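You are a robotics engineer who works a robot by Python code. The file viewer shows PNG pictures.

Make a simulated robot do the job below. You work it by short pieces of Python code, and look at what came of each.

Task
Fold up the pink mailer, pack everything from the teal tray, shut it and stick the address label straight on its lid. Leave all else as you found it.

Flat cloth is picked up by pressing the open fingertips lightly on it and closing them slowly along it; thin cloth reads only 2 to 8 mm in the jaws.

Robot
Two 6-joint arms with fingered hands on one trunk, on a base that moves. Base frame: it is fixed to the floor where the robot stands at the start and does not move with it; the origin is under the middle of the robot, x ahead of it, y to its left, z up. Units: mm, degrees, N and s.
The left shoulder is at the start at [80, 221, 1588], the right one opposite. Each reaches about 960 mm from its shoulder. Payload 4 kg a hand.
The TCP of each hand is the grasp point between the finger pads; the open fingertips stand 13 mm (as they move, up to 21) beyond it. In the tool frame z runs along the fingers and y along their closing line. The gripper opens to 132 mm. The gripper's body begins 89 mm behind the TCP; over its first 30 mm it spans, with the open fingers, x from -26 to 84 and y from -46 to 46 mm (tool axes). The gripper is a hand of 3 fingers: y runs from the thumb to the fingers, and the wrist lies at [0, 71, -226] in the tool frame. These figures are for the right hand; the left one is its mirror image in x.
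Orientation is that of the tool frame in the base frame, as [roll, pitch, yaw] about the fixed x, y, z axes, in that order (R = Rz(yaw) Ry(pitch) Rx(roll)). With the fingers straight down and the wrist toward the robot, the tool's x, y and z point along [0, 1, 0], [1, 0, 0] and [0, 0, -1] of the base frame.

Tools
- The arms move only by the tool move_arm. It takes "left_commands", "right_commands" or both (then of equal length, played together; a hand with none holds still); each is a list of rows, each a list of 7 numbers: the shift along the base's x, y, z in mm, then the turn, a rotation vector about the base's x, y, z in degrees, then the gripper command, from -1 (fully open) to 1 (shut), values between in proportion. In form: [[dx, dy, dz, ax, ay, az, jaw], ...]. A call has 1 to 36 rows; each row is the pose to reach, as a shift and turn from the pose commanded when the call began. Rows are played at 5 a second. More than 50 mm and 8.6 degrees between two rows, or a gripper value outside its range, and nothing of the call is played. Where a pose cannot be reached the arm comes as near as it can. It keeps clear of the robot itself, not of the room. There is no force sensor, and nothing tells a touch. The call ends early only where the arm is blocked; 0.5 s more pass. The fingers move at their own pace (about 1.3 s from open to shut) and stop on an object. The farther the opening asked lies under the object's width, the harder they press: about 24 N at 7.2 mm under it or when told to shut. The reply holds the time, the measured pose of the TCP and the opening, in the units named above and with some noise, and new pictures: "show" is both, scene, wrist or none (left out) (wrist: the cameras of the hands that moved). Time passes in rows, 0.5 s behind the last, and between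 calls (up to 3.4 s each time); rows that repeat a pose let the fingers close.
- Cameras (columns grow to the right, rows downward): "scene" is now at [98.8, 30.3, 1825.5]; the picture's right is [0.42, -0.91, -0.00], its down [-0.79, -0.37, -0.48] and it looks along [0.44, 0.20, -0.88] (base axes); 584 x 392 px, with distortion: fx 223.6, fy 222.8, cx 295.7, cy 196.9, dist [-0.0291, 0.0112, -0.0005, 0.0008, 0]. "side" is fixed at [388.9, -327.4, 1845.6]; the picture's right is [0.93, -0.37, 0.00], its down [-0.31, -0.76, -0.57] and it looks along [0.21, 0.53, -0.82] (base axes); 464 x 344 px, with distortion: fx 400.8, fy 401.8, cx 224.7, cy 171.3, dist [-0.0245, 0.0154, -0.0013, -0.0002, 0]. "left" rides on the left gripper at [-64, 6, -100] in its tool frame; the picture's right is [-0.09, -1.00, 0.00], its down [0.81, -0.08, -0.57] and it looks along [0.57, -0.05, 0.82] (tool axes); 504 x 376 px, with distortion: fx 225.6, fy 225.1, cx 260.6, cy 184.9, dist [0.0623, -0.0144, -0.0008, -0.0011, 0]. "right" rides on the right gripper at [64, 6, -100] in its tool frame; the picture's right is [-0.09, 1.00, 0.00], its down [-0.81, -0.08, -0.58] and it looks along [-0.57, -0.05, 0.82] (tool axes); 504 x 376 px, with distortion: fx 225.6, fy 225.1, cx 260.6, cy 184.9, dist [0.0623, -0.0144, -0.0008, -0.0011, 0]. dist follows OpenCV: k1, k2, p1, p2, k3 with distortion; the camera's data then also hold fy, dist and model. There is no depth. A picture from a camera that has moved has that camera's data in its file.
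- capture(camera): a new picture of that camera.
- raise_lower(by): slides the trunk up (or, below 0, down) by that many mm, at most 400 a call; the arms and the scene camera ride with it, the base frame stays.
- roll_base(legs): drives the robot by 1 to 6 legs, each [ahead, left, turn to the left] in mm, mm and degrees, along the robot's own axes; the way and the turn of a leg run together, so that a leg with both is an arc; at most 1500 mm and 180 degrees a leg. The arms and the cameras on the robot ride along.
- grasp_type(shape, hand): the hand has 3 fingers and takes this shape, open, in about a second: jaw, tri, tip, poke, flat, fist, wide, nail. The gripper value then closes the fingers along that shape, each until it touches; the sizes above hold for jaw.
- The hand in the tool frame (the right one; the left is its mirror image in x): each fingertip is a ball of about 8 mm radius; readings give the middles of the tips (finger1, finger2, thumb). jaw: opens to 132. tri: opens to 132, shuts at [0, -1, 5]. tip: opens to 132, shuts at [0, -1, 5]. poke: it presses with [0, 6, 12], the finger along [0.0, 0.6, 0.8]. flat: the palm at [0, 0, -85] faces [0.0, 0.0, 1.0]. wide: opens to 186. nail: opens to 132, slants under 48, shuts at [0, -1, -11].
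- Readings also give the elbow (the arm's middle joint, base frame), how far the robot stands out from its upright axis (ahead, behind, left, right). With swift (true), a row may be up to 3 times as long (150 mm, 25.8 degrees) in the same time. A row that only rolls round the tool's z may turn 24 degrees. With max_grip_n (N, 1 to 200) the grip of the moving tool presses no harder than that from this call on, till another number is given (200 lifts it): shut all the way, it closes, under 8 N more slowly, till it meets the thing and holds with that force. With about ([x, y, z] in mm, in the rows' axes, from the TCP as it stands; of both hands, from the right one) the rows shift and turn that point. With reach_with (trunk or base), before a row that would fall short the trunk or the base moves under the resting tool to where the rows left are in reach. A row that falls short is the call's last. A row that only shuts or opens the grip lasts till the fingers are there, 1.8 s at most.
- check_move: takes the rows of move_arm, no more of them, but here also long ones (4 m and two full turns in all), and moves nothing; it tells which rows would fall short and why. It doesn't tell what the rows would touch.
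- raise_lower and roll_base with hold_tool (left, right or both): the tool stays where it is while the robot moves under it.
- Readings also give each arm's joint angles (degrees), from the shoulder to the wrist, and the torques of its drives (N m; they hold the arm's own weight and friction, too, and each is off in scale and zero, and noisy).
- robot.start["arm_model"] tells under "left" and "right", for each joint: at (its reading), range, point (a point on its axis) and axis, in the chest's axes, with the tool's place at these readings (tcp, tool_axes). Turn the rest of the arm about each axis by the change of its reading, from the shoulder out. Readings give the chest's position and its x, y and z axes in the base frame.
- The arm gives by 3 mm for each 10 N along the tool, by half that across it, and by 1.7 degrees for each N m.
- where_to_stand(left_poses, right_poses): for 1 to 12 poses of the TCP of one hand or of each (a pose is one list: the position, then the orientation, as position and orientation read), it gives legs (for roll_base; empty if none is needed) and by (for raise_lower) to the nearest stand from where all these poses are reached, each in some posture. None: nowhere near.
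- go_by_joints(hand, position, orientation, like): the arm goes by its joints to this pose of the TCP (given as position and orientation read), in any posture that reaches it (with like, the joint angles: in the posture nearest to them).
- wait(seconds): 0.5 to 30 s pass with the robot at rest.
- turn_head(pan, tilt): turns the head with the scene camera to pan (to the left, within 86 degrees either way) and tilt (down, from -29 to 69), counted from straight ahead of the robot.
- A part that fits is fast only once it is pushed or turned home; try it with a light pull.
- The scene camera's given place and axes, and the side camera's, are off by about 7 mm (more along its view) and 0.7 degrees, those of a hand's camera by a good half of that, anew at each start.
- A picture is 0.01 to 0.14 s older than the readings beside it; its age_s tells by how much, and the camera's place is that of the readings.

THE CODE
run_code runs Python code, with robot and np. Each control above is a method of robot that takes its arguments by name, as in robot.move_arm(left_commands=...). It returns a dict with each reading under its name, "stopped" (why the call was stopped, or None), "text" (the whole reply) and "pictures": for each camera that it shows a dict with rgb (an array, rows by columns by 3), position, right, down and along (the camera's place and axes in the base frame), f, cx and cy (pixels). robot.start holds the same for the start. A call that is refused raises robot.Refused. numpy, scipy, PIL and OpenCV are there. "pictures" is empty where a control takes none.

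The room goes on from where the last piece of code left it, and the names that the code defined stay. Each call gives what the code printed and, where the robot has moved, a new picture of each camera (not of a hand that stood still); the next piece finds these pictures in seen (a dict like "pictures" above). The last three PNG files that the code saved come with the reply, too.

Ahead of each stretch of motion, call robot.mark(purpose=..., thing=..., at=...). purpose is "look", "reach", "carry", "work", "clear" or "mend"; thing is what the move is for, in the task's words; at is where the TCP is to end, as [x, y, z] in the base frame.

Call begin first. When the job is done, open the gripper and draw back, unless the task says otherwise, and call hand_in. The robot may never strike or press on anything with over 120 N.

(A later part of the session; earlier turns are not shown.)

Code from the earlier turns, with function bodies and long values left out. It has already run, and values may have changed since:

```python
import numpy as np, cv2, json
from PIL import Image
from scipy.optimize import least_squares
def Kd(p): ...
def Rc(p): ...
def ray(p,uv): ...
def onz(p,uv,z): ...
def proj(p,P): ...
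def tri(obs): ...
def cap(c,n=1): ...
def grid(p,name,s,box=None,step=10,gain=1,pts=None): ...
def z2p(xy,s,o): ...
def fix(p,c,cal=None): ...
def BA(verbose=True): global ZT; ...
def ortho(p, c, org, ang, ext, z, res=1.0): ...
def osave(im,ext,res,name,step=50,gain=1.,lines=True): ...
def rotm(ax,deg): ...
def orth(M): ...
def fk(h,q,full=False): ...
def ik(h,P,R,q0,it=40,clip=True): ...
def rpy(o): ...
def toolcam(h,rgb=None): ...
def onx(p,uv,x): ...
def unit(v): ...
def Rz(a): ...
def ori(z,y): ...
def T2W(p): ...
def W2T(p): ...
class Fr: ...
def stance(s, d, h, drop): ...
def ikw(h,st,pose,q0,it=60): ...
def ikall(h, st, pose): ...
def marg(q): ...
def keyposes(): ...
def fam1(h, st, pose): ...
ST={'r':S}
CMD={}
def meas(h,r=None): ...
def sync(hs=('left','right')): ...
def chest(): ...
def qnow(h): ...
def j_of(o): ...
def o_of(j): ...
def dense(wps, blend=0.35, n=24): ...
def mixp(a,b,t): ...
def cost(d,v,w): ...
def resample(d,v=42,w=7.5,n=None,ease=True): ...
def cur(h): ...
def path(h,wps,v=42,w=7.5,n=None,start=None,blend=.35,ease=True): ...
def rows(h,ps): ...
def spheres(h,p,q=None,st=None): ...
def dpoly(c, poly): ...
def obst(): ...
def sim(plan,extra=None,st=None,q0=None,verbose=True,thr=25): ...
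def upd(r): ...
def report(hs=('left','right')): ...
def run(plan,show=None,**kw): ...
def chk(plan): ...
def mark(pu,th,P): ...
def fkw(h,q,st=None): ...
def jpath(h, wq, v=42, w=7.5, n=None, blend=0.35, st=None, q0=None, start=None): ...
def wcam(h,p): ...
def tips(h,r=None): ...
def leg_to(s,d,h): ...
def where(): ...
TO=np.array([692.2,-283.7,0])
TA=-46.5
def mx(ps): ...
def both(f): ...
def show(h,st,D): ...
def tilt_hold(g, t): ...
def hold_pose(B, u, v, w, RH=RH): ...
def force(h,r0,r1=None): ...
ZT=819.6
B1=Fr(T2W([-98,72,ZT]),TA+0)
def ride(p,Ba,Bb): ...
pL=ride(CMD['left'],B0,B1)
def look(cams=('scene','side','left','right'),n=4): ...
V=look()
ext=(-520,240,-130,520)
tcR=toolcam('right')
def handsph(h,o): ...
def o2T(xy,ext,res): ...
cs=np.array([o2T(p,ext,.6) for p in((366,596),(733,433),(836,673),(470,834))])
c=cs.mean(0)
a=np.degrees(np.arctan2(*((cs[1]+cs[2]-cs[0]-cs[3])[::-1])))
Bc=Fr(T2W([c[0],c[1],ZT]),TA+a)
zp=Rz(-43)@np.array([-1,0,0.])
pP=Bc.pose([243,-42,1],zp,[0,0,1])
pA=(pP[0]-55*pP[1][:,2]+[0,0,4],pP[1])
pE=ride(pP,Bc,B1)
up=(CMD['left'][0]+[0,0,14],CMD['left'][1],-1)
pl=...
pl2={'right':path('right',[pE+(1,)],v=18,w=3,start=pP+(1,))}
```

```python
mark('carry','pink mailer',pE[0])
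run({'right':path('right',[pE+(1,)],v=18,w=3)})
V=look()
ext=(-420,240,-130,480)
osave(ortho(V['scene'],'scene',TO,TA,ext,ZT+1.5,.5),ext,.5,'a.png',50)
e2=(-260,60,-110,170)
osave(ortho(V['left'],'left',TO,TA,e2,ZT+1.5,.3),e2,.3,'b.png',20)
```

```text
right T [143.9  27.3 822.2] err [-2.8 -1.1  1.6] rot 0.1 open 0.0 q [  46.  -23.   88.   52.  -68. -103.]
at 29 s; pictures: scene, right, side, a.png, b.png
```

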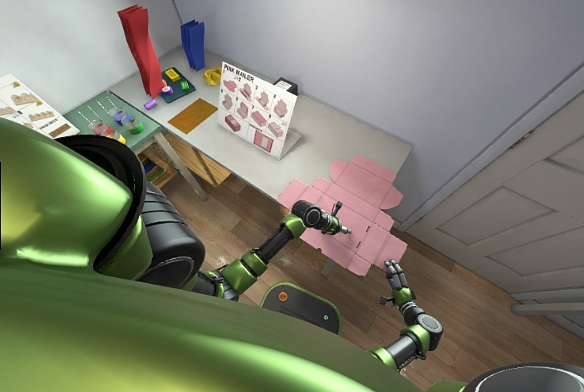

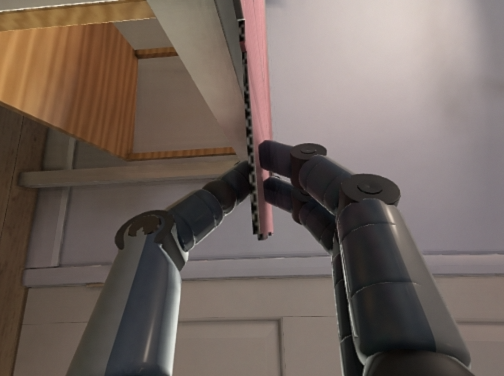

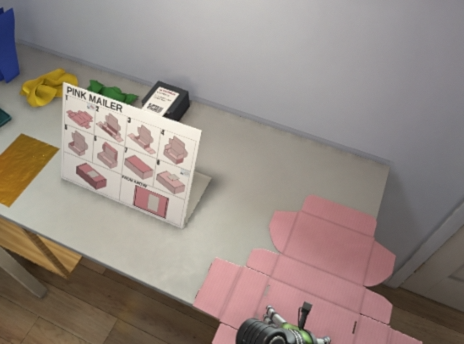

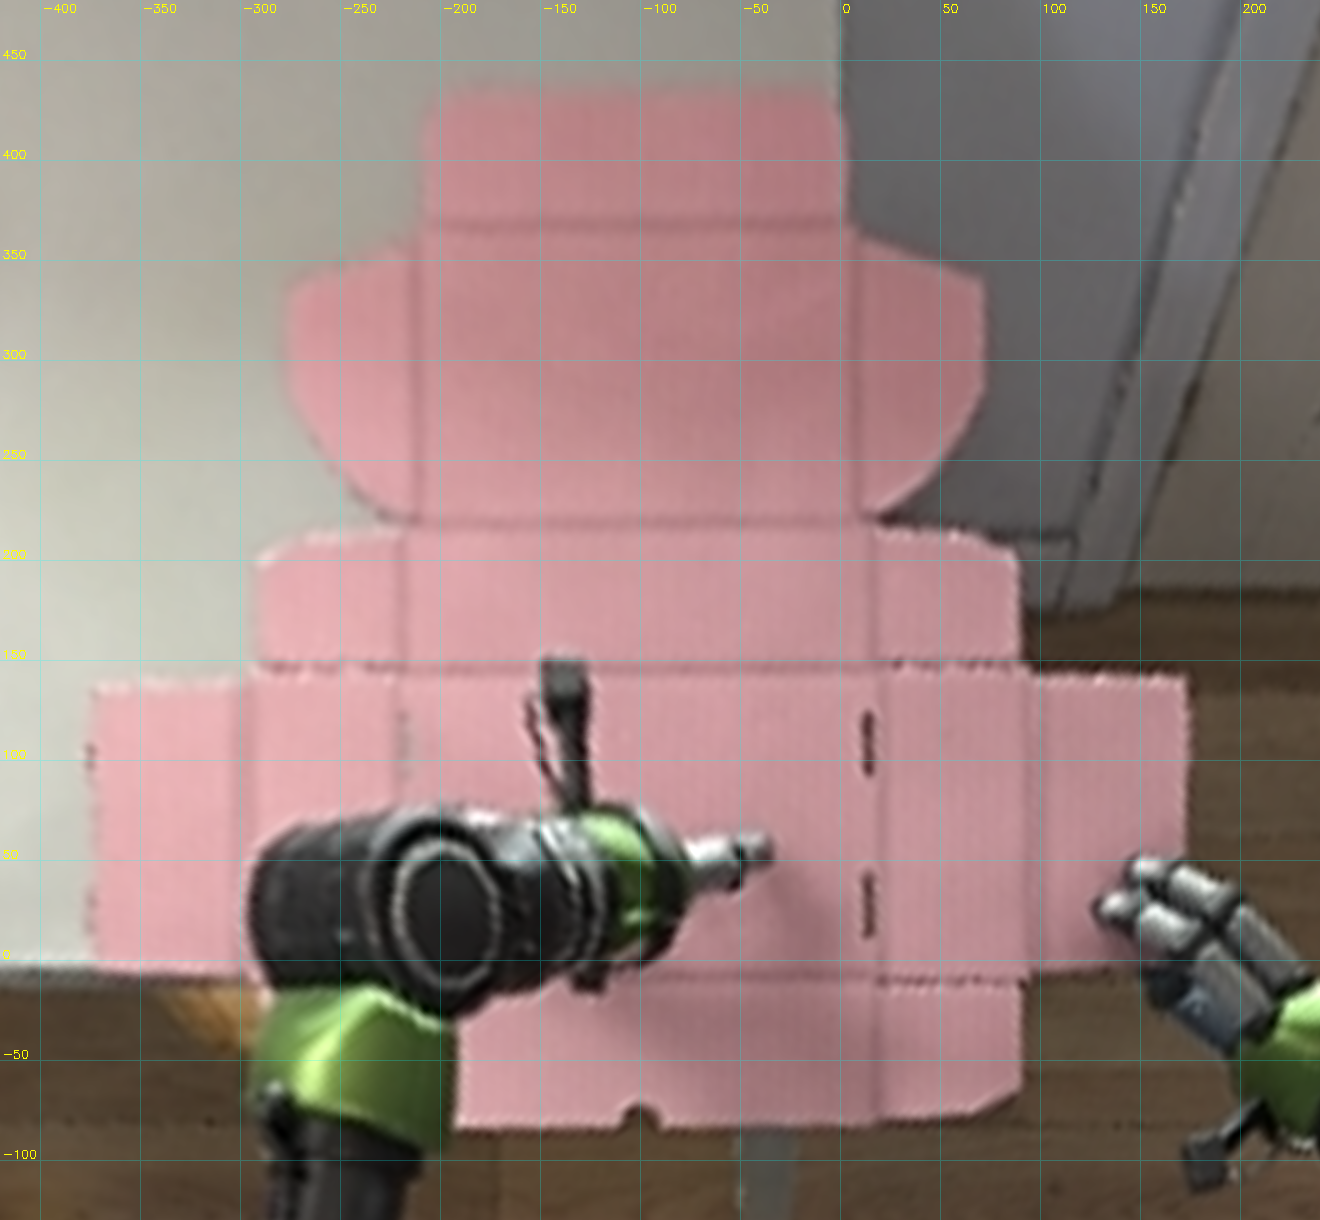

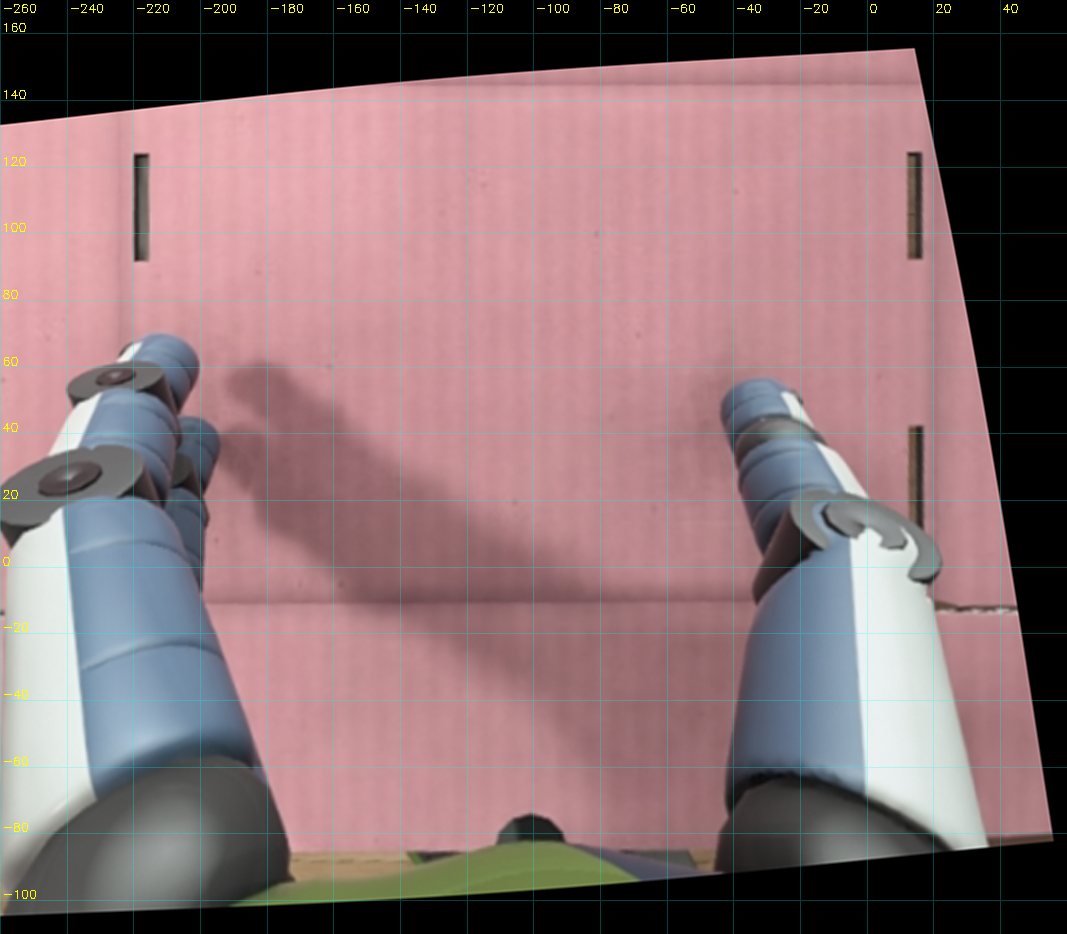

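```python
ZT=819.8; A_,B_,H_=120.5,77.,73.
Bx=Fr(T2W([-101,67.5,ZT]),TA+.2)
ANG=dict(f=0,b=0,lid=0,tuck=0,wL=0,wR=0,eFL=0,eFR=0,eBL=0,eBR=0,sL=0,sR=0,iL=0,iR=0)
def cs_(a): return np.cos(np.radians(a)),np.sin(np.radians(a))
def panels(an=None,B=None,**kw):
    an=dict(an or ANG); an.update(kw); B=B or Bx; P={}; w0=1.5; U=np.array([1.,0,0]); W=np.array([0,0,1.])
    P['base']=[(-A_,-B_,w0),(A_,-B_,w0),(A_,B_,w0),(-A_,B_,w0)]
    for k,g,nm in(('f',-1,'F'),('b',1,'B')):
        o=np.array([0,g*B_,w0]); c,s=cs_(an[k]); e=np.array([0,g*c,s]); n=np.array([0,-g*s,c]); h=H_+(1 if k=='f' else 0)
        P[k]=[o-118*U,o+118*U,o+118*U+h*e,o-118*U+h*e]
        for gg,sd in((-1,'L'),(1,'R')):
            c2,s2=cs_(an['e'+nm+sd]); d=gg*U*c2+n*s2; oo=o+gg*118*U
            P['e'+nm+sd]=[oo+x*d+y*e for x,y in((0,2.5),(73,2.5),(73,56),(50,69),(0,70))]
        if k=='b':
            o2=o+H_*e; c,s=cs_(an['b']+an['lid']); e2=np.array([0,c,s]); n2=np.array([0,-s,c])
            P['lid']=[o2-110*U,o2+110*U,o2+110*U+149*e2,o2-110*U+149*e2]
            for gg,sd in((-1,'L'),(1,'R')):
                c2,s2=cs_(an['w'+sd]); d=gg*U*c2+n2*s2; oo=o2+gg*110*U
                P['w'+sd]=[oo+x*d+y*e2 for x,y in((0,1),(15,4),(40,26),(64,68),(64,118),(0,141))]
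            o3=o2+149*e2; c,s=cs_(an['b']+an['lid']+an['tuck']); e3=np.array([0,c,s])
            P['tuck']=[o3+x*U+y*e3 for x,y in((-106,0),(106,0),(106,55),(94,67),(-94,67),(-106,55))]
    V_=np.array([0,1.,0])
    for g,sd in((-1,'L'),(1,'R')):
        o=np.array([g*A_,0,w0]); a=an['s'+sd]
        for nm,ln,hw,da in(('s',H_,77,0),('t',7.5,73,an['i'+sd]/2),('i',70,72,an['i'+sd]/2)):
            a+=da; c,s=cs_(a); e=np.array([g*c,0,s]); P[nm+sd]=[o-hw*V_,o+hw*V_,o+hw*V_+ln*e,o-hw*V_+ln*e]; o=o+ln*e
    return {k:B.p(np.array(v,float)) for k,v in P.items()}
def overlay(p,c,name,s=3,box=None,P=None,gain=1.,keys=None,pts=None):
    P=P or panels(); q=fix(p,c); im=p['rgb']
    if box is None: box=(0,0,im.shape[1],im.shape[0])
    im=cv2.resize(im[box[1]:box[3],box[0]:box[2]],None,fx=s,fy=s,interpolation=cv2.INTER_CUBIC); im=np.clip(im*float(gain),0,255).astype(np.uint8).copy()
    for k,poly in P.items():
        if keys and k not in keys: continue
        for a,b in zip(poly,np.roll(poly,-1,0)):
            L=np.array([a+(b-a)*t for t in np.linspace(0,1,13)]); cc=(L-q['position'])@Rc(q); ok=(cc[:,2]>10)&(np.hypot(cc[:,0],cc[:,1])<1.7*cc[:,2])
            uv=(proj(q,L)-box[:2]+.5)*s
            for i in range(12):
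                if ok[i] and ok[i+1]: cv2.line(im,tuple(uv[i].astype(int).tolist()),tuple(uv[i+1].astype(int).tolist()),(0,255,255),1,cv2.LINE_AA)
    if pts is not None:
        for u in (proj(q,pts)-box[:2]+.5)*s: cv2.circle(im,(int(u[0]),int(u[1])),3,(255,255,0),1)
    for u in range((box[0]+19)//20*20,box[2],20): x=int((u-box[0]+.5)*s); cv2.line(im,(x,0),(x,8),(255,255,0),1); cv2.putText(im,str(u),(x-12,20),0,.38,(255,255,0),1)
    for v in range((box[1]+19)//20*20,box[3],20): y=int((v-box[1]+.5)*s); cv2.line(im,(0,y),(8,y),(255,255,0),1); cv2.putText(im,str(v),(10,y+4),0,.38,(255,255,0),1)
    if name: Image.fromarray(im).save(name)
    return im
def at_tip(h,part,P,R,o):  # TCP pose that puts a tip's middle at P
    t={'t':[0,-(8.3+o/2),5],'f':[0,8.3+o/2,5]}[part]; return (P-R@np.array(t),R,j_of(o))
def back_fork(al,r=52,u=112,o=56,gap=0):
    c,s=cs_(al); e=np.array([0,c,s]); n=np.array([0,-s,c]); P=np.array([u,B_,1.5])+r*e-(9.5+gap)*n
    t=np.clip(al/120,0,1.2); roll=-6+74*t
    R=ori([-1,.2-.2*min(t*1.5,1),-.03-.27*t],[0,-np.sin(np.radians(roll)),np.cos(np.radians(roll))])
    return at_tip('right','t',Bx.p(P),Bx.R@R,o)
als=list(np.arange(0,116,7.))
arc=[back_fork(a,u=114-min(a,30)/30*8) for a in als]
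f0=back_fork(0,u=114,gap=6); f1=(f0[0]+Bx.R@[95,-8,0],f0[1],f0[2])
p0=cur('right'); rel=(p0[0]+[0,0,8],p0[1],j_of(45))
app=path('right',[(rel[0]+Bx.R@[20,25,6],mixp(rel,f1,.15)[1],j_of(56)),(f1[0]+Bx.R@[0,-15,0],f1[1],f1[2]),f0],v=30,start=rel)
sim({'right':[rel]+app},extra=panels(),thr=14)
sim({'right':arc},extra=lambda i:panels(b=als[i]),thr=14)
pH=hold_pose(Bx,-20,-25,-1.5)
sim({'left':[pH+(-1,)]*len(als),'right':arc},extra=lambda i:panels(b=als[i]),thr=30)
overlay(V['scene'],'scene','a.png',7,(265,140,425,290))
```

```text
right 11 rows; ik err 0.0 margin [ 61.  44.  47. 112.  33.  67.] min|q6| 68 maxstep 9 end [ 16.  18.  49.  51. -74. -99.]
    b/tlink 9@10, b/ttip 8@10, eBR/palm 10@10, eBR/tlink 4@10, eBR/ttip 8@7, iR/body 2@9, iR/palm -0@7, iR/tlink 10@6, iR/ttip 11@4, table/ttip 11@10, tableside/tlink 9@10, tableside/ttip 5@10
    hand-hand (140, 10, 'ttip', 'cam')
right 17 rows; ik err 0.0 margin [ 91.  58.  49. 105.  40.  16.] min|q6| 53 maxstep 6 end [  14.   -8.   91.   59.  -53. -156.]
    b/tlink 2@7, b/ttip 1@16, eBR/palm 9@6, eBR/tlink -9@3, eBR/ttip 2@0, iR/body 9@0, iR/palm 9@0, table/tlink 6@2, table/ttip 2@2, tableside/tlink 6@2, tableside/ttip 2@2, wR/flink 12@16
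    hand-hand (48, 16, 'tlink', 'ftip')
left 17 rows; ik err 0.0 margin [ 86.  54.  44. 126.  53.  93.] min|q6| 62 maxstep 0 end [-21. -12. 103.  38. -62.  79.]
    base/flink 2@0, base/ftip -3@0, base/tlink 1@0, base/ttip -4@0, lid/cam 18@16, sL/flink 21@0, sL/ftip 18@0, table/flink 3@0, table/ftip -1@0, table/tlink 3@0, table/ttip -2@0, tablefront/flink 24@0, tablefront/ftip 27@0
right 17 rows; ik err 0.0 margin [ 91.  58.  49. 105.  40.  16.] min|q6| 53 maxstep 6 end [  14.   -8.   91.   59.  -53. -156.]
    b/tlink 2@7, b/ttip 1@16, eBR/palm 9@6, eBR/tlink -9@3, eBR/ttip 2@0, iR/body 9@0, iR/cam 22@16, iR/palm 9@0, iR/tlink 28@0, lid/flink 23@16, lid/ftip 23@16, lid/tlink 16@10, lid/ttip 15@15, sR/cam 29@0, sR/palm 20@0, sR/tlink 26@0, tR/cam 27@0, tR/palm 18@0, tR/tlink 28@0, table/tlink 6@2, table/ttip 2@2, tableside/tlink 6@2, tableside/ttip 2@2, wR/flink 12@16, wR/ftip 26@16, wR/palm 17@16, wR/tlink 16@11, wR/ttip 16@2
    hand-hand (59, 16, 'tlink', 'ftip')
at 29 s; pictures: a.png
```

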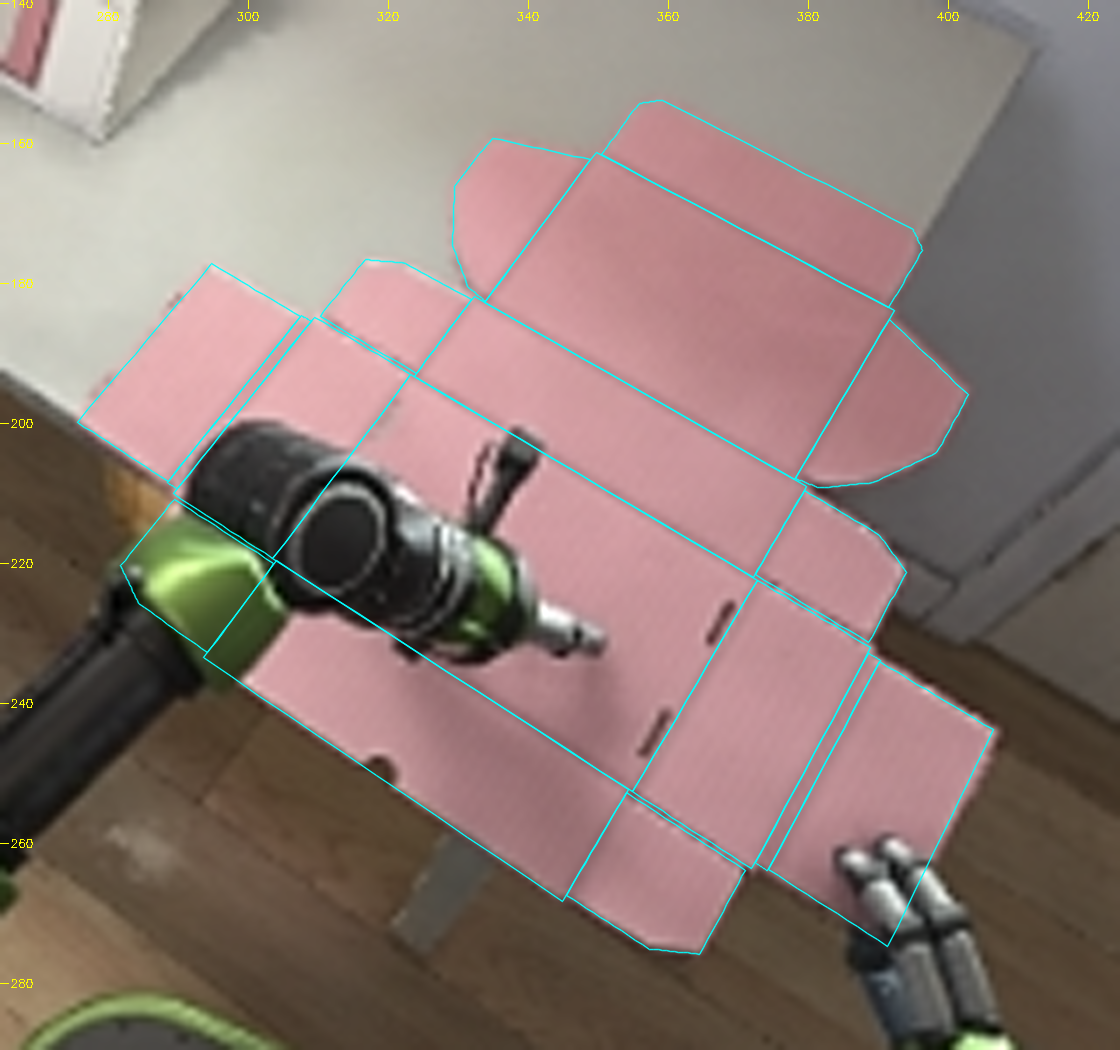

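```python
def clear(h,p,P,skip=()):
    c,r,nm=spheres(h,p); nm=np.array(nm); out={}
    for k,poly in P.items():
        d=dpoly(c,poly)-r-1.5; m=np.ones(len(d),bool)
        for kk,part in skip:
            if kk==k: m&=nm!=part
        out[k]=d[m].min()
    return out
def back_fork(al,x,r=53,u=None,gap=0):
    o,r0,r1,ke0,ke1,kn0,kn1=x; t=np.clip(al/120,0,1.25)
    if u is None: u=114-min(al,30)/30*8
    c,s=cs_(al); e=np.array([0,c,s]); n=np.array([0,-s,c]); P=np.array([u,B_,1.5])+r*e-(9.5+gap)*n
    roll=r0+(r1-r0)*t; R=ori(np.array([-1.,0,0])+(ke0+(ke1-ke0)*t)*e+(kn0+(kn1-kn0)*t)*n,[0,-np.sin(np.radians(roll)),np.cos(np.radians(roll))])
    return at_tip('right','t',Bx.p(P),Bx.R@R,o)
for x in[(40,-8,68,.08,-.25,-.03,.0),(36,-8,70,.08,-.25,-.06,-.05),(36,-8,70,.05,-.3,-.05,0.02)]:
    print(x)
    for al in(0,20,45,70,90,110,130):
        p=back_fork(al,x,gap=5 if al==0 else 0); cl=clear('right',p,panels(b=al),skip=[('b','ttip'),('eBR','ttip')]); q=fam1('right',chest(),p)
        print('  ',al,{k:round(v) for k,v in cl.items() if v<14},None if q is None else np.round(q).astype(int).tolist())
```

```text
(40, -8, 68, 0.08, -0.25, -0.03, 0.0)
   0 {'b': 8, 'eBR': 8, 'iR': 13} [16, 27, 32, 51, -75, -108]
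   20 {'b': 3, 'eBR': 3, 'lid': 13, 'wR': 14} [16, 20, 47, 52, -75, -113]
   45 {'b': 2, 'eBR': 3, 'lid': 13, 'wR': 14} [15, 13, 62, 53, -71, -121]
   70 {'b': 2, 'eBR': 3, 'lid': 13, 'wR': 14} [15, 5, 75, 54, -66, -131]
   90 {'b': 2, 'eBR': 4, 'lid': 13, 'wR': 14} [15, -2, 84, 56, -58, -141]
   110 {'b': 2, 'eBR': 3, 'lid': 10, 'wR': 14, 'iR': 11} [14, -8, 89, 63, -49, -156]
   130 {'b': 1, 'eBR': 3, 'lid': 4, 'wR': 6, 'sR': 7, 'tR': 0, 'iR': -8} [12, -14, 89, 80, -39, -179]
(36, -8, 70, 0.08, -0.25, -0.06, -0.05)
   0 {'b': 8, 'eBR': 8} [16, 26, 35, 49, -75, -105]
   20 {'b': 3, 'eBR': 2, 'lid': 13, 'wR': 14} [15, 19, 50, 50, -74, -111]
   45 {'b': 2, 'eBR': 2, 'lid': 13, 'wR': 14} [15, 12, 64, 51, -70, -120]
   70 {'b': 2, 'eBR': 1, 'lid': 13, 'wR': 14} [15, 4, 77, 53, -63, -131]
   90 {'b': 2, 'eBR': 1, 'lid': 13, 'wR': 14} [14, -3, 84, 57, -55, -142]
   110 {'b': 2, 'eBR': 2, 'lid': 9, 'wR': 14, 'tR': 11, 'iR': 7} [13, -9, 88, 66, -45, -158]
   130 {'b': 1, 'eBR': 2, 'lid': 3, 'wR': 10, 'sR': 2, 'tR': -5, 'iR': -14} [12, -14, 87, 87, -36, 174]
(36, -8, 70, 0.05, -0.3, -0.05, 0.02)
   0 {'b': 8, 'eBR': 8} [16, 29, 29, 49, -75, -109]
   20 {'b': 3, 'eBR': 3, 'lid': 13, 'wR': 14} [15, 21, 47, 50, -75, -113]
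   45 {'b': 3, 'eBR': 3, 'lid': 13, 'wR': 14} [15, 14, 62, 51, -72, -122]
   70 {'b': 2, 'eBR': 4, 'lid': 13, 'wR': 14} [15, 5, 76, 52, -66, -132]
   90 {'b': 2, 'eBR': 4, 'lid': 13, 'wR': 14} [14, -2, 84, 54, -58, -142]
   110 {'b': 2, 'eBR': 4, 'lid': 9, 'wR': 14} [13, -9, 90, 61, -48, -156]
   130 {'b': 2, 'eBR': 3, 'lid': 4, 'wR': 5, 'sR': 10, 'tR': 4, 'iR': -4} [11, -14, 90, 78, -36, 179]
at 29 s; pictures: none, as the robot has not moved
```

```python
XB=(38,-8,70,.06,-.3,-.05,.02)
f0=back_fork(0,XB,gap=5); f1=(f0[0]+Bx.R@[110,-8,0],f0[1],f0[2])
p0=cur('right'); rel=(p0[0]+[0,0,4],p0[1],j_of(38))
app=path('right',[(Bx.p([250,40,10]),mixp(rel,f1,.7)[1],f0[2]),(f1[0],f1[1],f1[2],.3),f0],v=30,start=rel)
pH=hold_pose(Bx,-20,-20,-1.5)
pl={'right':[p0,p0,p0,rel]+app,'left':path('left',[pH+(-1,)],n=3)}
sim(pl,extra=panels(),thr=10); print(mx(pl['right']))
chk(pl)
```

```text
right 16 rows; ik err 0.0 margin [ 62.  44.  24. 112.  28.  57.] min|q6| 67 maxstep 14 end [  16.   28.   31.   49.  -75. -108.]
    b/tlink 9@15, b/ttip 6@15, eBR/tlink 9@12, eBR/ttip 6@12, iR/flink 5@0, iR/ftip -1@0, iR/tlink 6@0, iR/ttip 1@0, tableside/tlink 9@15, tableside/ttip 5@15
left 3 rows; ik err 0.0 margin [ 86.  55.  43. 126.  51.  92.] min|q6| 63 maxstep 1 end [-21. -11. 102.  38. -63.  79.]
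    base/flink 2@2, base/ftip -3@2, base/tlink 1@2, base/ttip -4@2, table/flink 3@2, table/ftip -1@2, table/tlink 3@2, table/ttip -2@2
    hand-hand (143, 15, 'ttip', 'ftip')
(28, np.float64(7.0))
every row is in reach
left fingertips at the last pose, as now bent (base frame): [[602.0, -101.0, 837.0], [586.0, -115.0, 825.0], [697.0, -216.0, 825.0]]
right fingertips at the last pose, as now bent (base frame): [[836.0, -161.0, 844.0], [854.0, -146.0, 841.0], [845.0, -157.0, 829.0]]
at 29 s; pictures: scene, side
```

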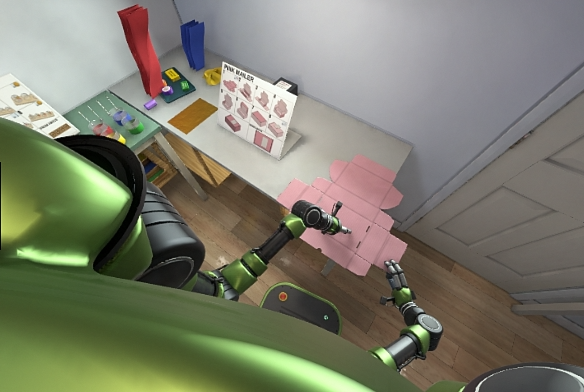

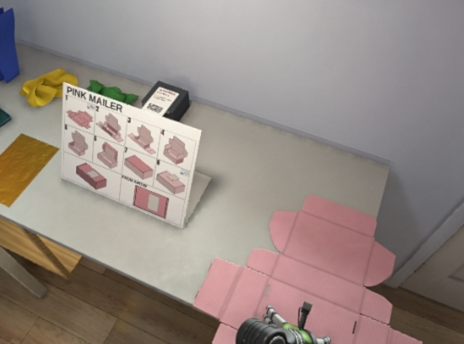

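```python
r0=ST['r']; mark('reach','pink mailer back wall',f0[0]); run(pl)
print(Bx.inv(tips('right')),Bx.inv(tips('left')),force('left',r0))
V=look(); overlay(V['right'],'right','a.png',2.5)
```

```text
right T [ 17.4 199.6 835.1] err [-0.6 -2.   1. ] rot 0.4 open 38.7 q [  16.   25.   36.   49.  -76. -106.]
left T [-119.7   47.6  837.1] err [ 0.9 -0.8  3.9] rot 0.3 open 132.0 q [-21. -12. 104.  38. -63.  79.]
[[112.  124.   43.5]
 [113.7 148.7  39.6]
 [115.5 128.1 -12.8]] [[-92.7  -7.2  22.1]
 [-94.2 -27.1  10.5]
 [ 57.4 -17.4  10.1]] (array([  0.2,   4.8, -14. ]), array([ 0.6, -3. , -5.5, -0.6, -0.7,  0.4]))
at 32 s; pictures: scene, right, left, side, a.png
```

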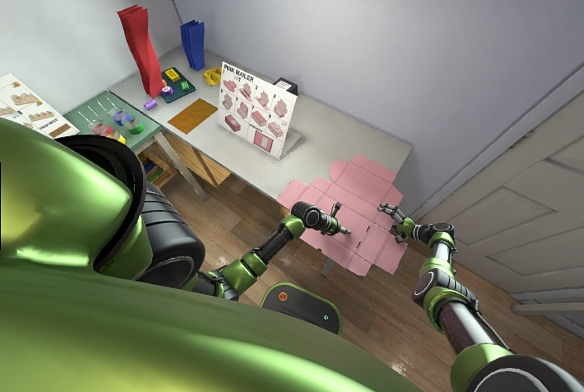

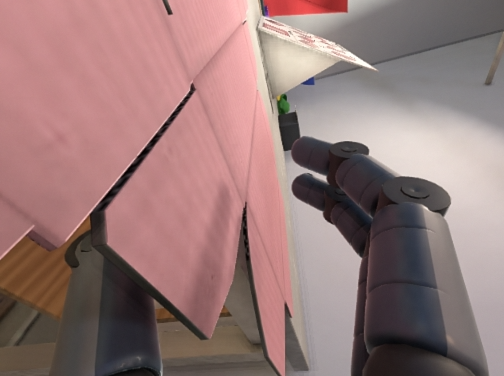

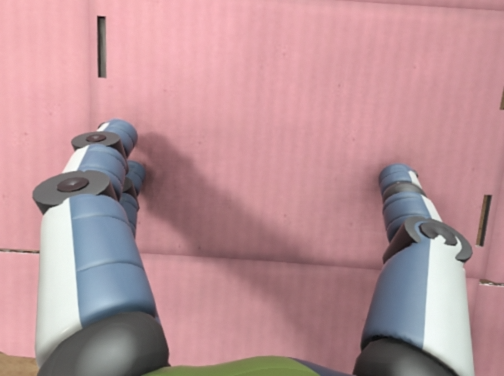

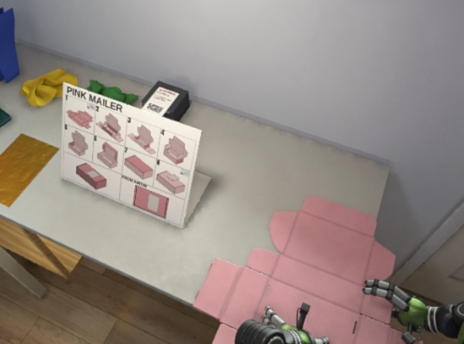

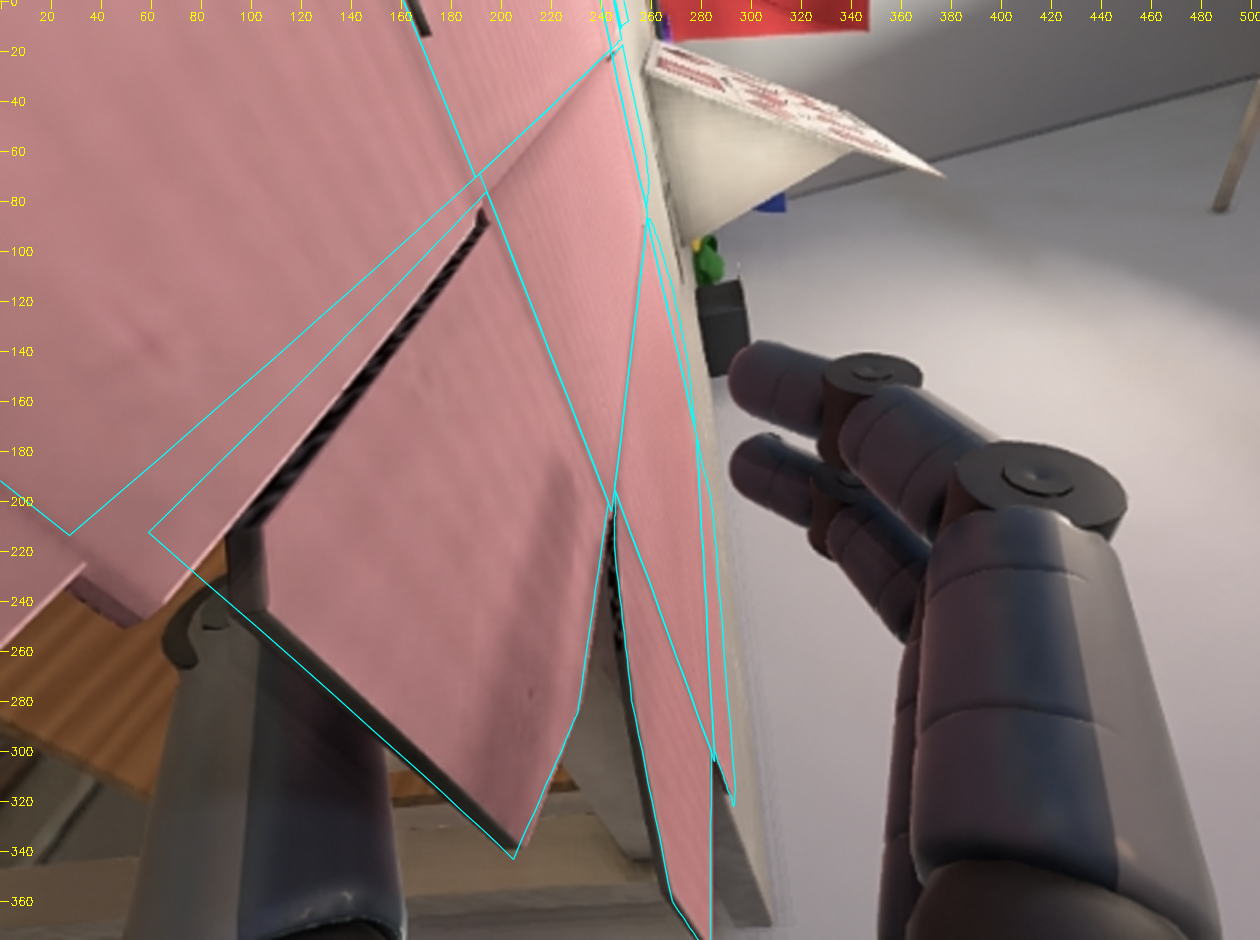

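```python
r0=ST['r']
als=[2,7,14,22,30,38,45,50]
arc=[back_fork(a,XB) for a in als]; print(mx([cur('right')]+arc))
mark('work','pink mailer back wall',back_fork(108,XB)[0]); run({'right':arc})
print(Bx.inv(tips('right')),force('right',r0),force('left',r0))
V=look(); ANG['b']=50
overlay(V['right'],'right','a.png',2.5); overlay(V['scene'],'scene','b.png',7,(265,140,425,290)); overlay(V['side'],'side','c.png',4,(180,170,464,344))
```

```text
(8, np.float64(5.4))
right T [ 10.  175.3 881.6] err [ 1.5 -1.2  0.6] rot 0.3 open 39.4 q [  15.   11.   66.   52.  -71. -124.]
[[105.5  84.9  80.9]
 [103.8 107.8  90.9]
 [108.2 119.6  34.9]] (array([  0.7, -17.2,   7.5]), array([-3. , -8. ,  1.6,  1. , -1.8, -0.4])) (array([  1.2,   2.8, -11.8]), array([-0.4, -3.4, -4.8, -0.8, -0.4,  0.1]))
at 35 s; pictures: scene, right, left, side, a.png, b.png, c.png
```

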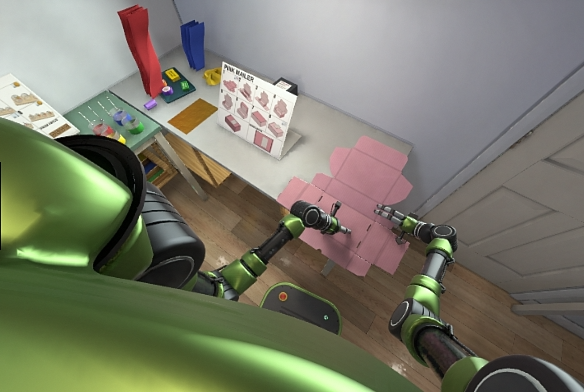

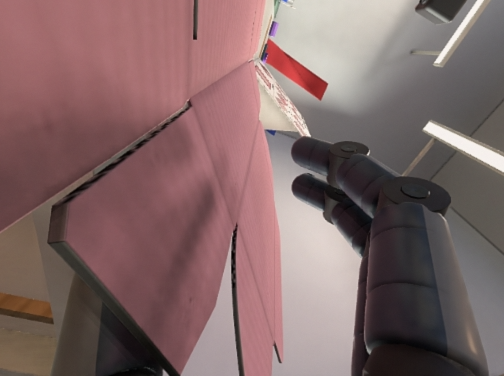

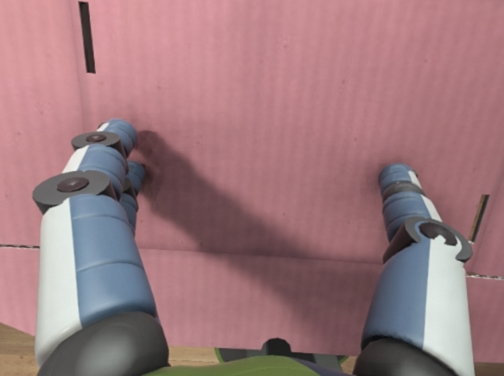

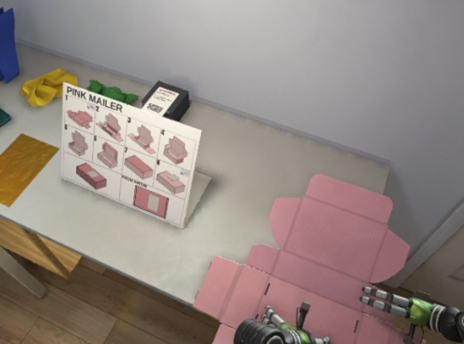

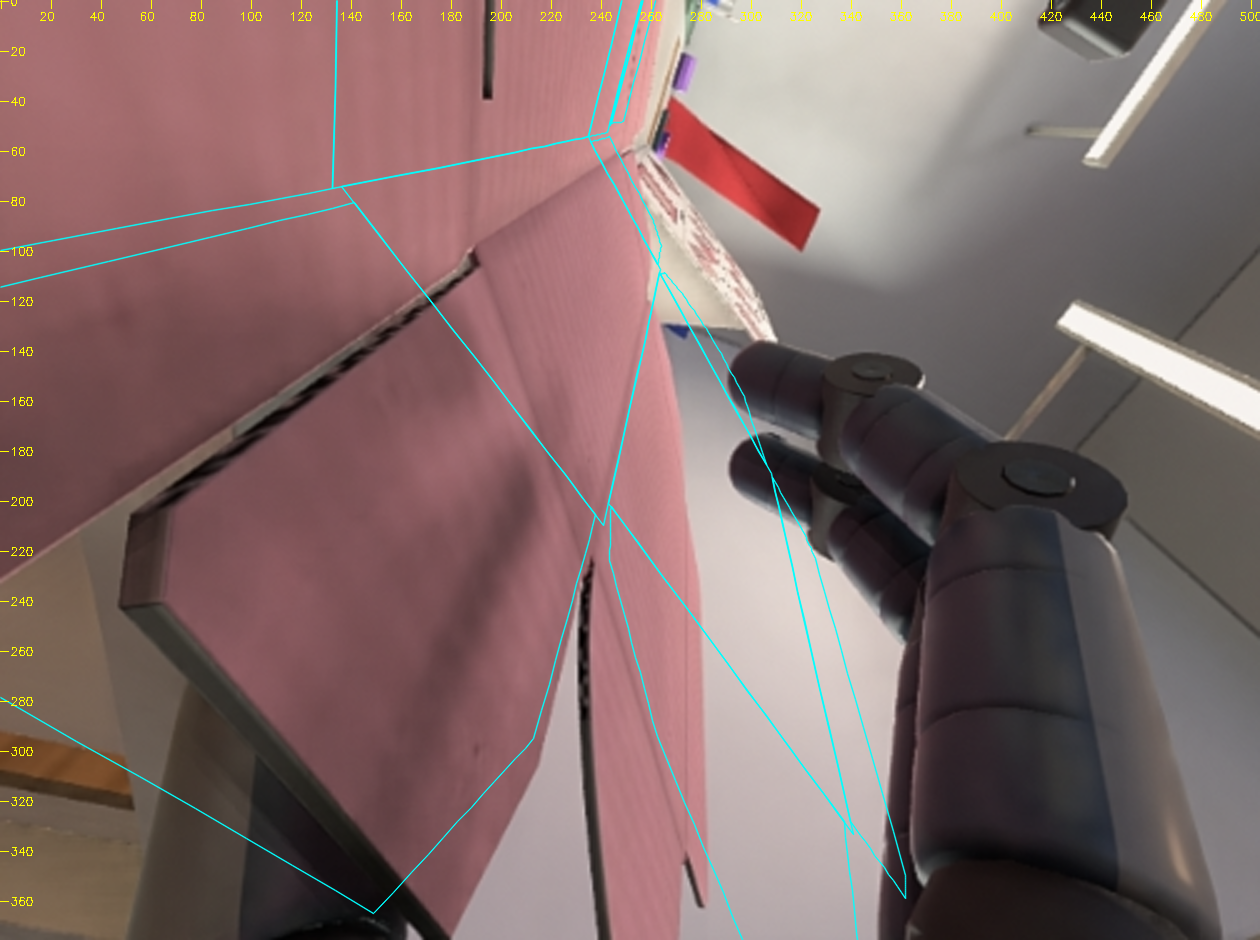

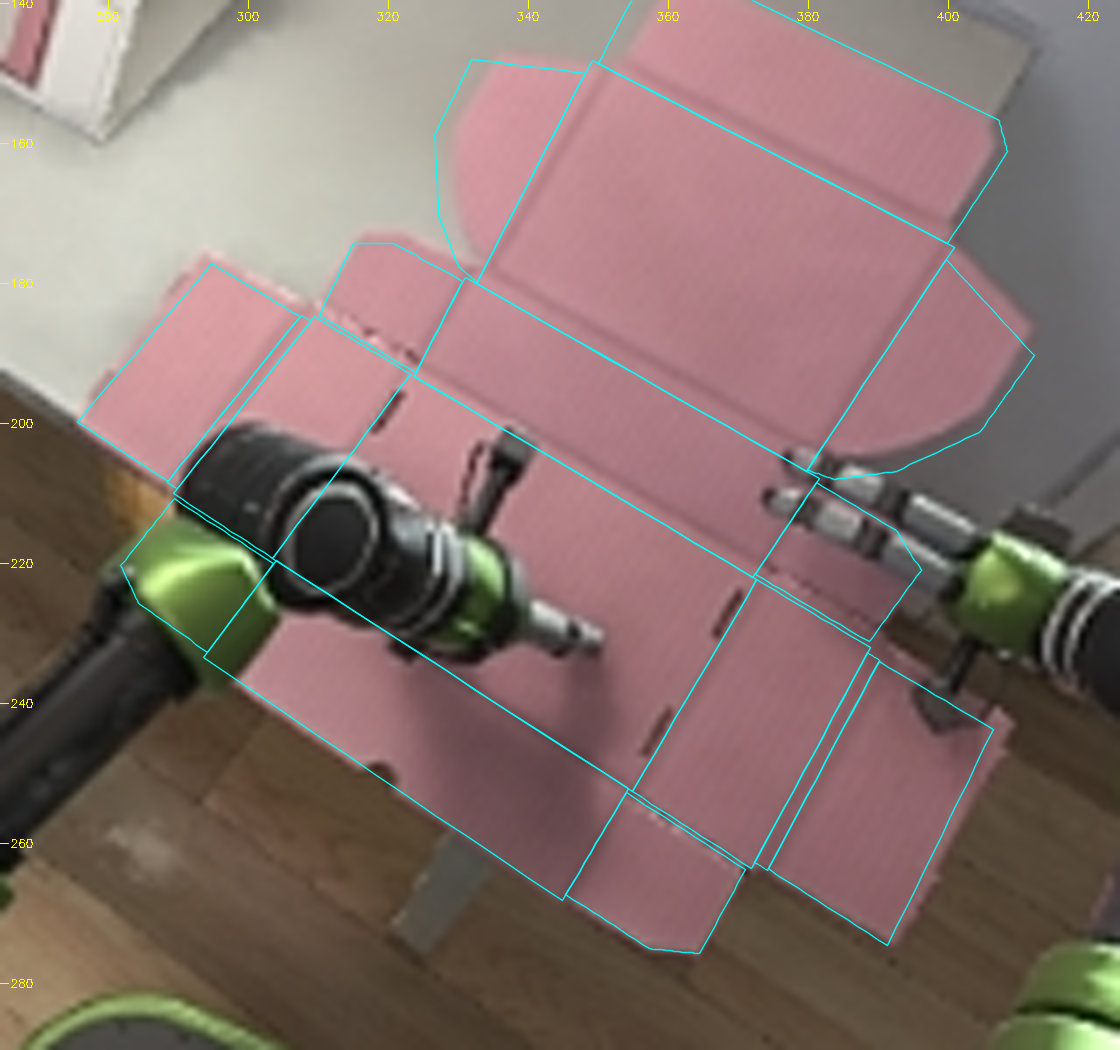

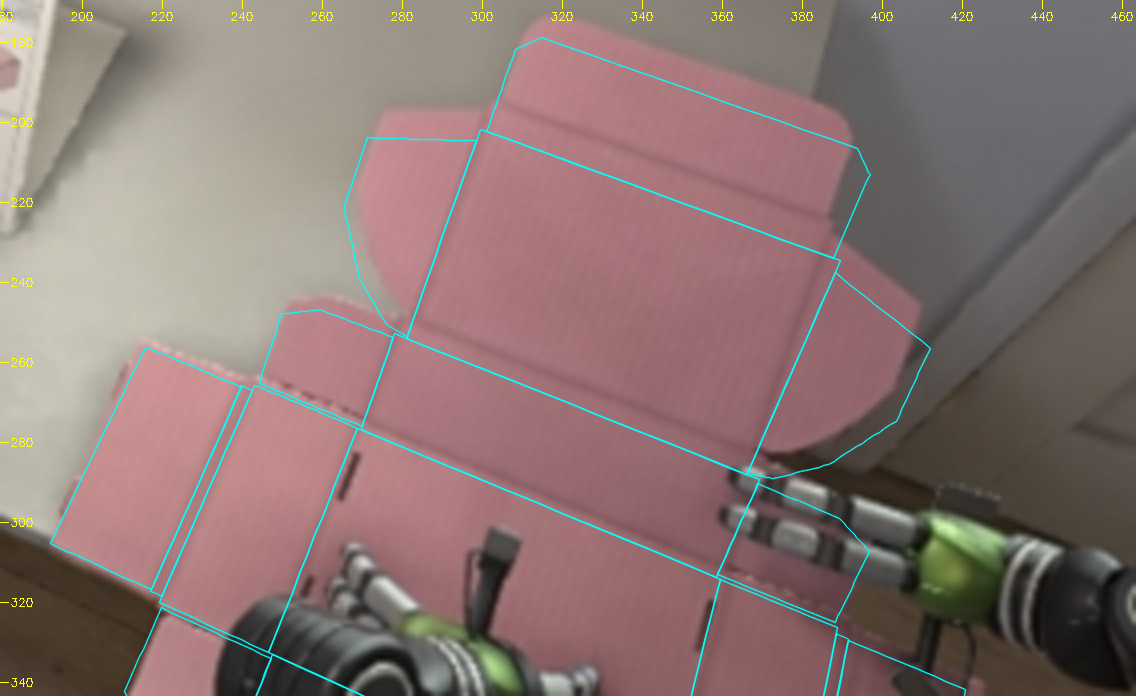

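```python
def mkB(x):
    B=Fr(T2W([x['s'],x['d'],ZT+x.get('z',0)]),TA+x['a']); B.R=B.R@rotm([1,0,0],x.get('rx',0))@rotm([0,1,0],x.get('ry',0)); return B
BS=dict(s=-101,d=67.5,a=.2,z=0,rx=0,ry=0)
def fitbox(obs,free,V_=None,an=None,bs=None,verbose=True):
    # obs: (cam,panel,vertex or (i,j) edge,uv)
    V_=V_ or V; an=dict(an or ANG); bs=dict(bs or BS); Q={c:fix(V_[c],c) for c in V_}
    def setx(x):
        for k,v in zip(free,x): (bs if k in bs else an)[k]=v
    x0=np.array([(bs if k in bs else an)[k] for k in free],float)
    def res(x):
        setx(x); P=panels(an,mkB(bs)); r=[]
        for c,k,i,uv in obs:
            q=Q[c]; v=ray(q,uv)[0]; o=q['position']
            if isinstance(i,tuple):
                a,b=P[k][i[0]],P[k][i[1]]; n=unit(np.cross(b-a,v)); dist=np.linalg.norm((a+b)/2-o); r.append((a-o)@n/(1.5+dist/400))
            else:
                dlt=P[k][i]-o; e=dlt-v*(dlt@v); r+=list(e/(1.5+np.linalg.norm(dlt)/400))
        return np.r_[r,(x-x0)/200]
    o=least_squares(res,x0,loss='soft_l1'); r=res(o.x); sd=np.sqrt(np.diag(np.linalg.inv(o.jac.T@o.jac)))
    if verbose: print({k:'%.1f±%.1f'%(v,s) for k,v,s in zip(free,o.x,sd)},'rms %.2f max %.1f'%(np.sqrt(np.mean(r**2)),np.abs(r).max()))
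    return an,bs
zs=lambda xy:z2p(xy,4,(180,170)); zc=lambda xy:z2p(xy,7,(265,140))
ob=[('right','base',2,(189,100)),('right','lid',1,(236,224)),('right','lid',2,(274,341)),('side','lid',3,zs((495,102))),('side','lid',2,zs((832,222))),('side','base',3,zs((362,415))),('side','iL',2,zs((147,340))),
('scene','iR',2,zc((1013,718))),('scene','iR',3,zc((893,945))),('scene','f',2,zc((565,900))),('scene','lid',3,zc((608,58))),('scene','lid',2,zc((950,243))),('side','tuck',(3,4),zs((700,63))),('scene','base',1,zc((635,790))),('left','base',(0,1),(250,253))]
an,bs=fitbox(ob,['s','d','a','z','rx','ry','b','lid','tuck'])
P=panels(an,mkB(bs)); overlay(V['right'],'right','a.png',2.5,P=P); print(Bx.inv(P['base']),Bx.inv(tips('left')))
```

```text
{'s': '-100.4±1.5', 'd': '68.7±1.3', 'a': '0.2±0.6', 'z': '8.3±2.2', 'rx': '6.6±2.3', 'ry': '-1.8±1.4', 'b': '23.1±3.5', 'lid': '0.2±3.0', 'tuck': '6.2±159.8'} rms 0.53 max 1.9
[[-119.9  -75.1   -2.9]
 [ 121.   -75.9    4.8]
 [ 120.9   77.1   22.4]
 [-120.    77.9   14.7]] [[-92.6  -7.6  27.3]
 [-94.1 -27.5  15.7]
 [ 55.9 -18.3  18.3]]
at 35 s; pictures: a.png
```

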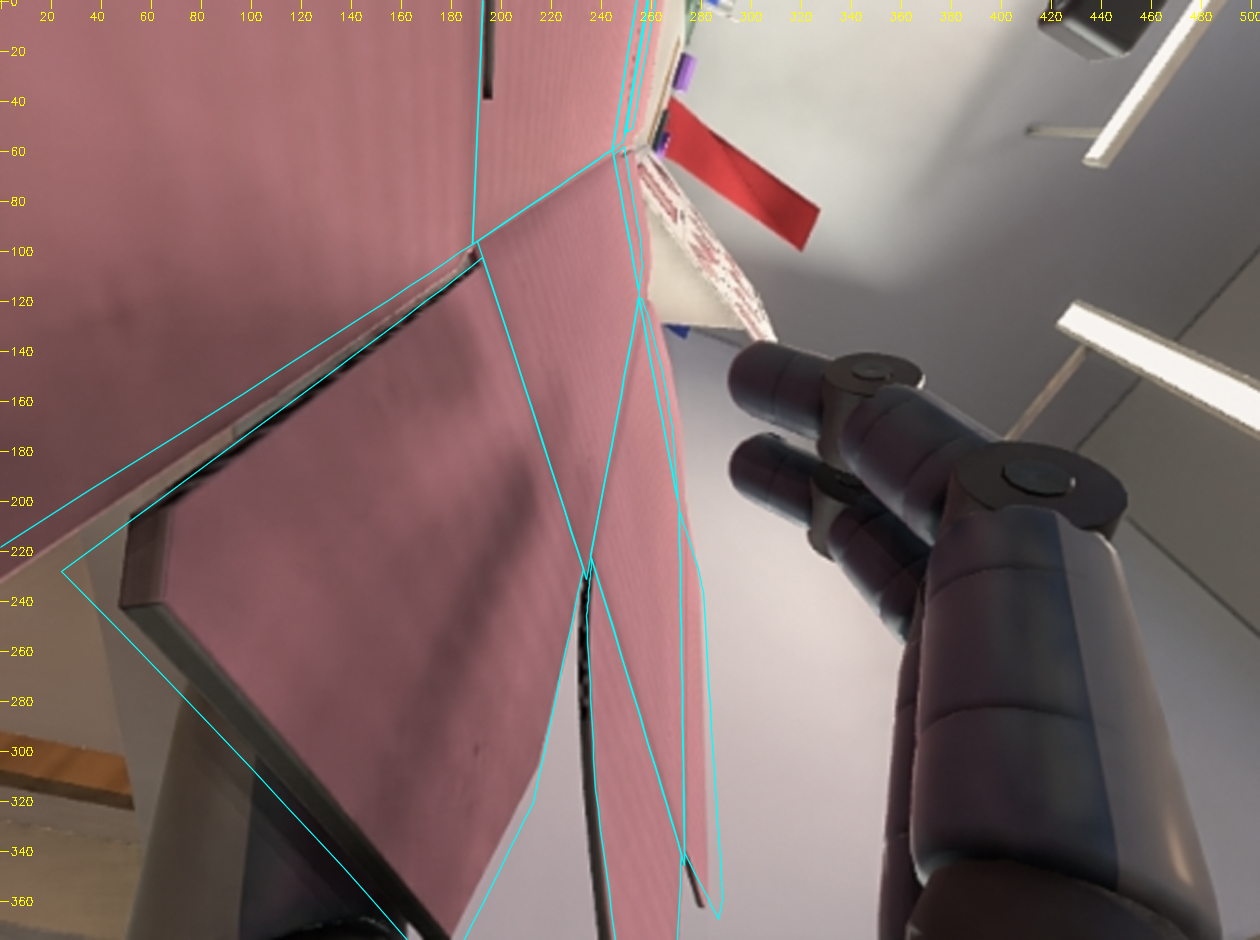

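```python
def back_fork2(al,r=46,u=104,gap=0):
    p=back_fork(min(al,92),XB); R=Bx.R.T@p[1]
    if al>92: R=rotm([0,1,0],-(al-92)*.2)@rotm([1,0,0],(al-92)*.25)@R
    c,s=cs_(al); P=np.array([u,B_,1.5])+r*np.array([0,c,s])-(9.5+gap)*np.array([0,-s,c])
    return at_tip('right','t',Bx.p(P),Bx.R@R,XB[0])
for al in(70,90,110,125,135):
    p=back_fork2(al); cl=clear('right',p,panels(b=al),skip=[('b','ttip'),('eBR','ttip')]); q=fam1('right',chest(),p)
    print('  ',al,{k:round(v) for k,v in cl.items() if v<14},np.round(q).astype(int).tolist(), {k:round(v) for k,v in clear('left',cur('left'),panels(b=al)).items() if v<25})
```

```text
70 {'b': 2, 'eBR': 1} [14, 5, 75, 53, -65, -133] {'base': -5, 'sL': 17}
   90 {'b': 2, 'eBR': 3} [14, -1, 83, 55, -57, -143] {'base': -5, 'sL': 17}
   110 {'b': 2, 'eBR': 5, 'lid': 5, 'wR': 3} [13, -6, 89, 53, -53, -147] {'base': -5, 'lid': 18, 'sL': 17}
   125 {'b': 2, 'eBR': 5, 'lid': -5, 'wR': -11} [12, -9, 92, 52, -50, -150] {'base': -5, 'lid': -12, 'tuck': -12, 'sL': 17}
   135 {'b': 2, 'eBR': 4, 'lid': -8, 'wR': -8} [11, -10, 93, 52, -48, -152] {'base': -5, 'lid': -25, 'wL': 25, 'tuck': -55, 'sL': 17}
at 35 s; pictures: none, as the robot has not moved
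```

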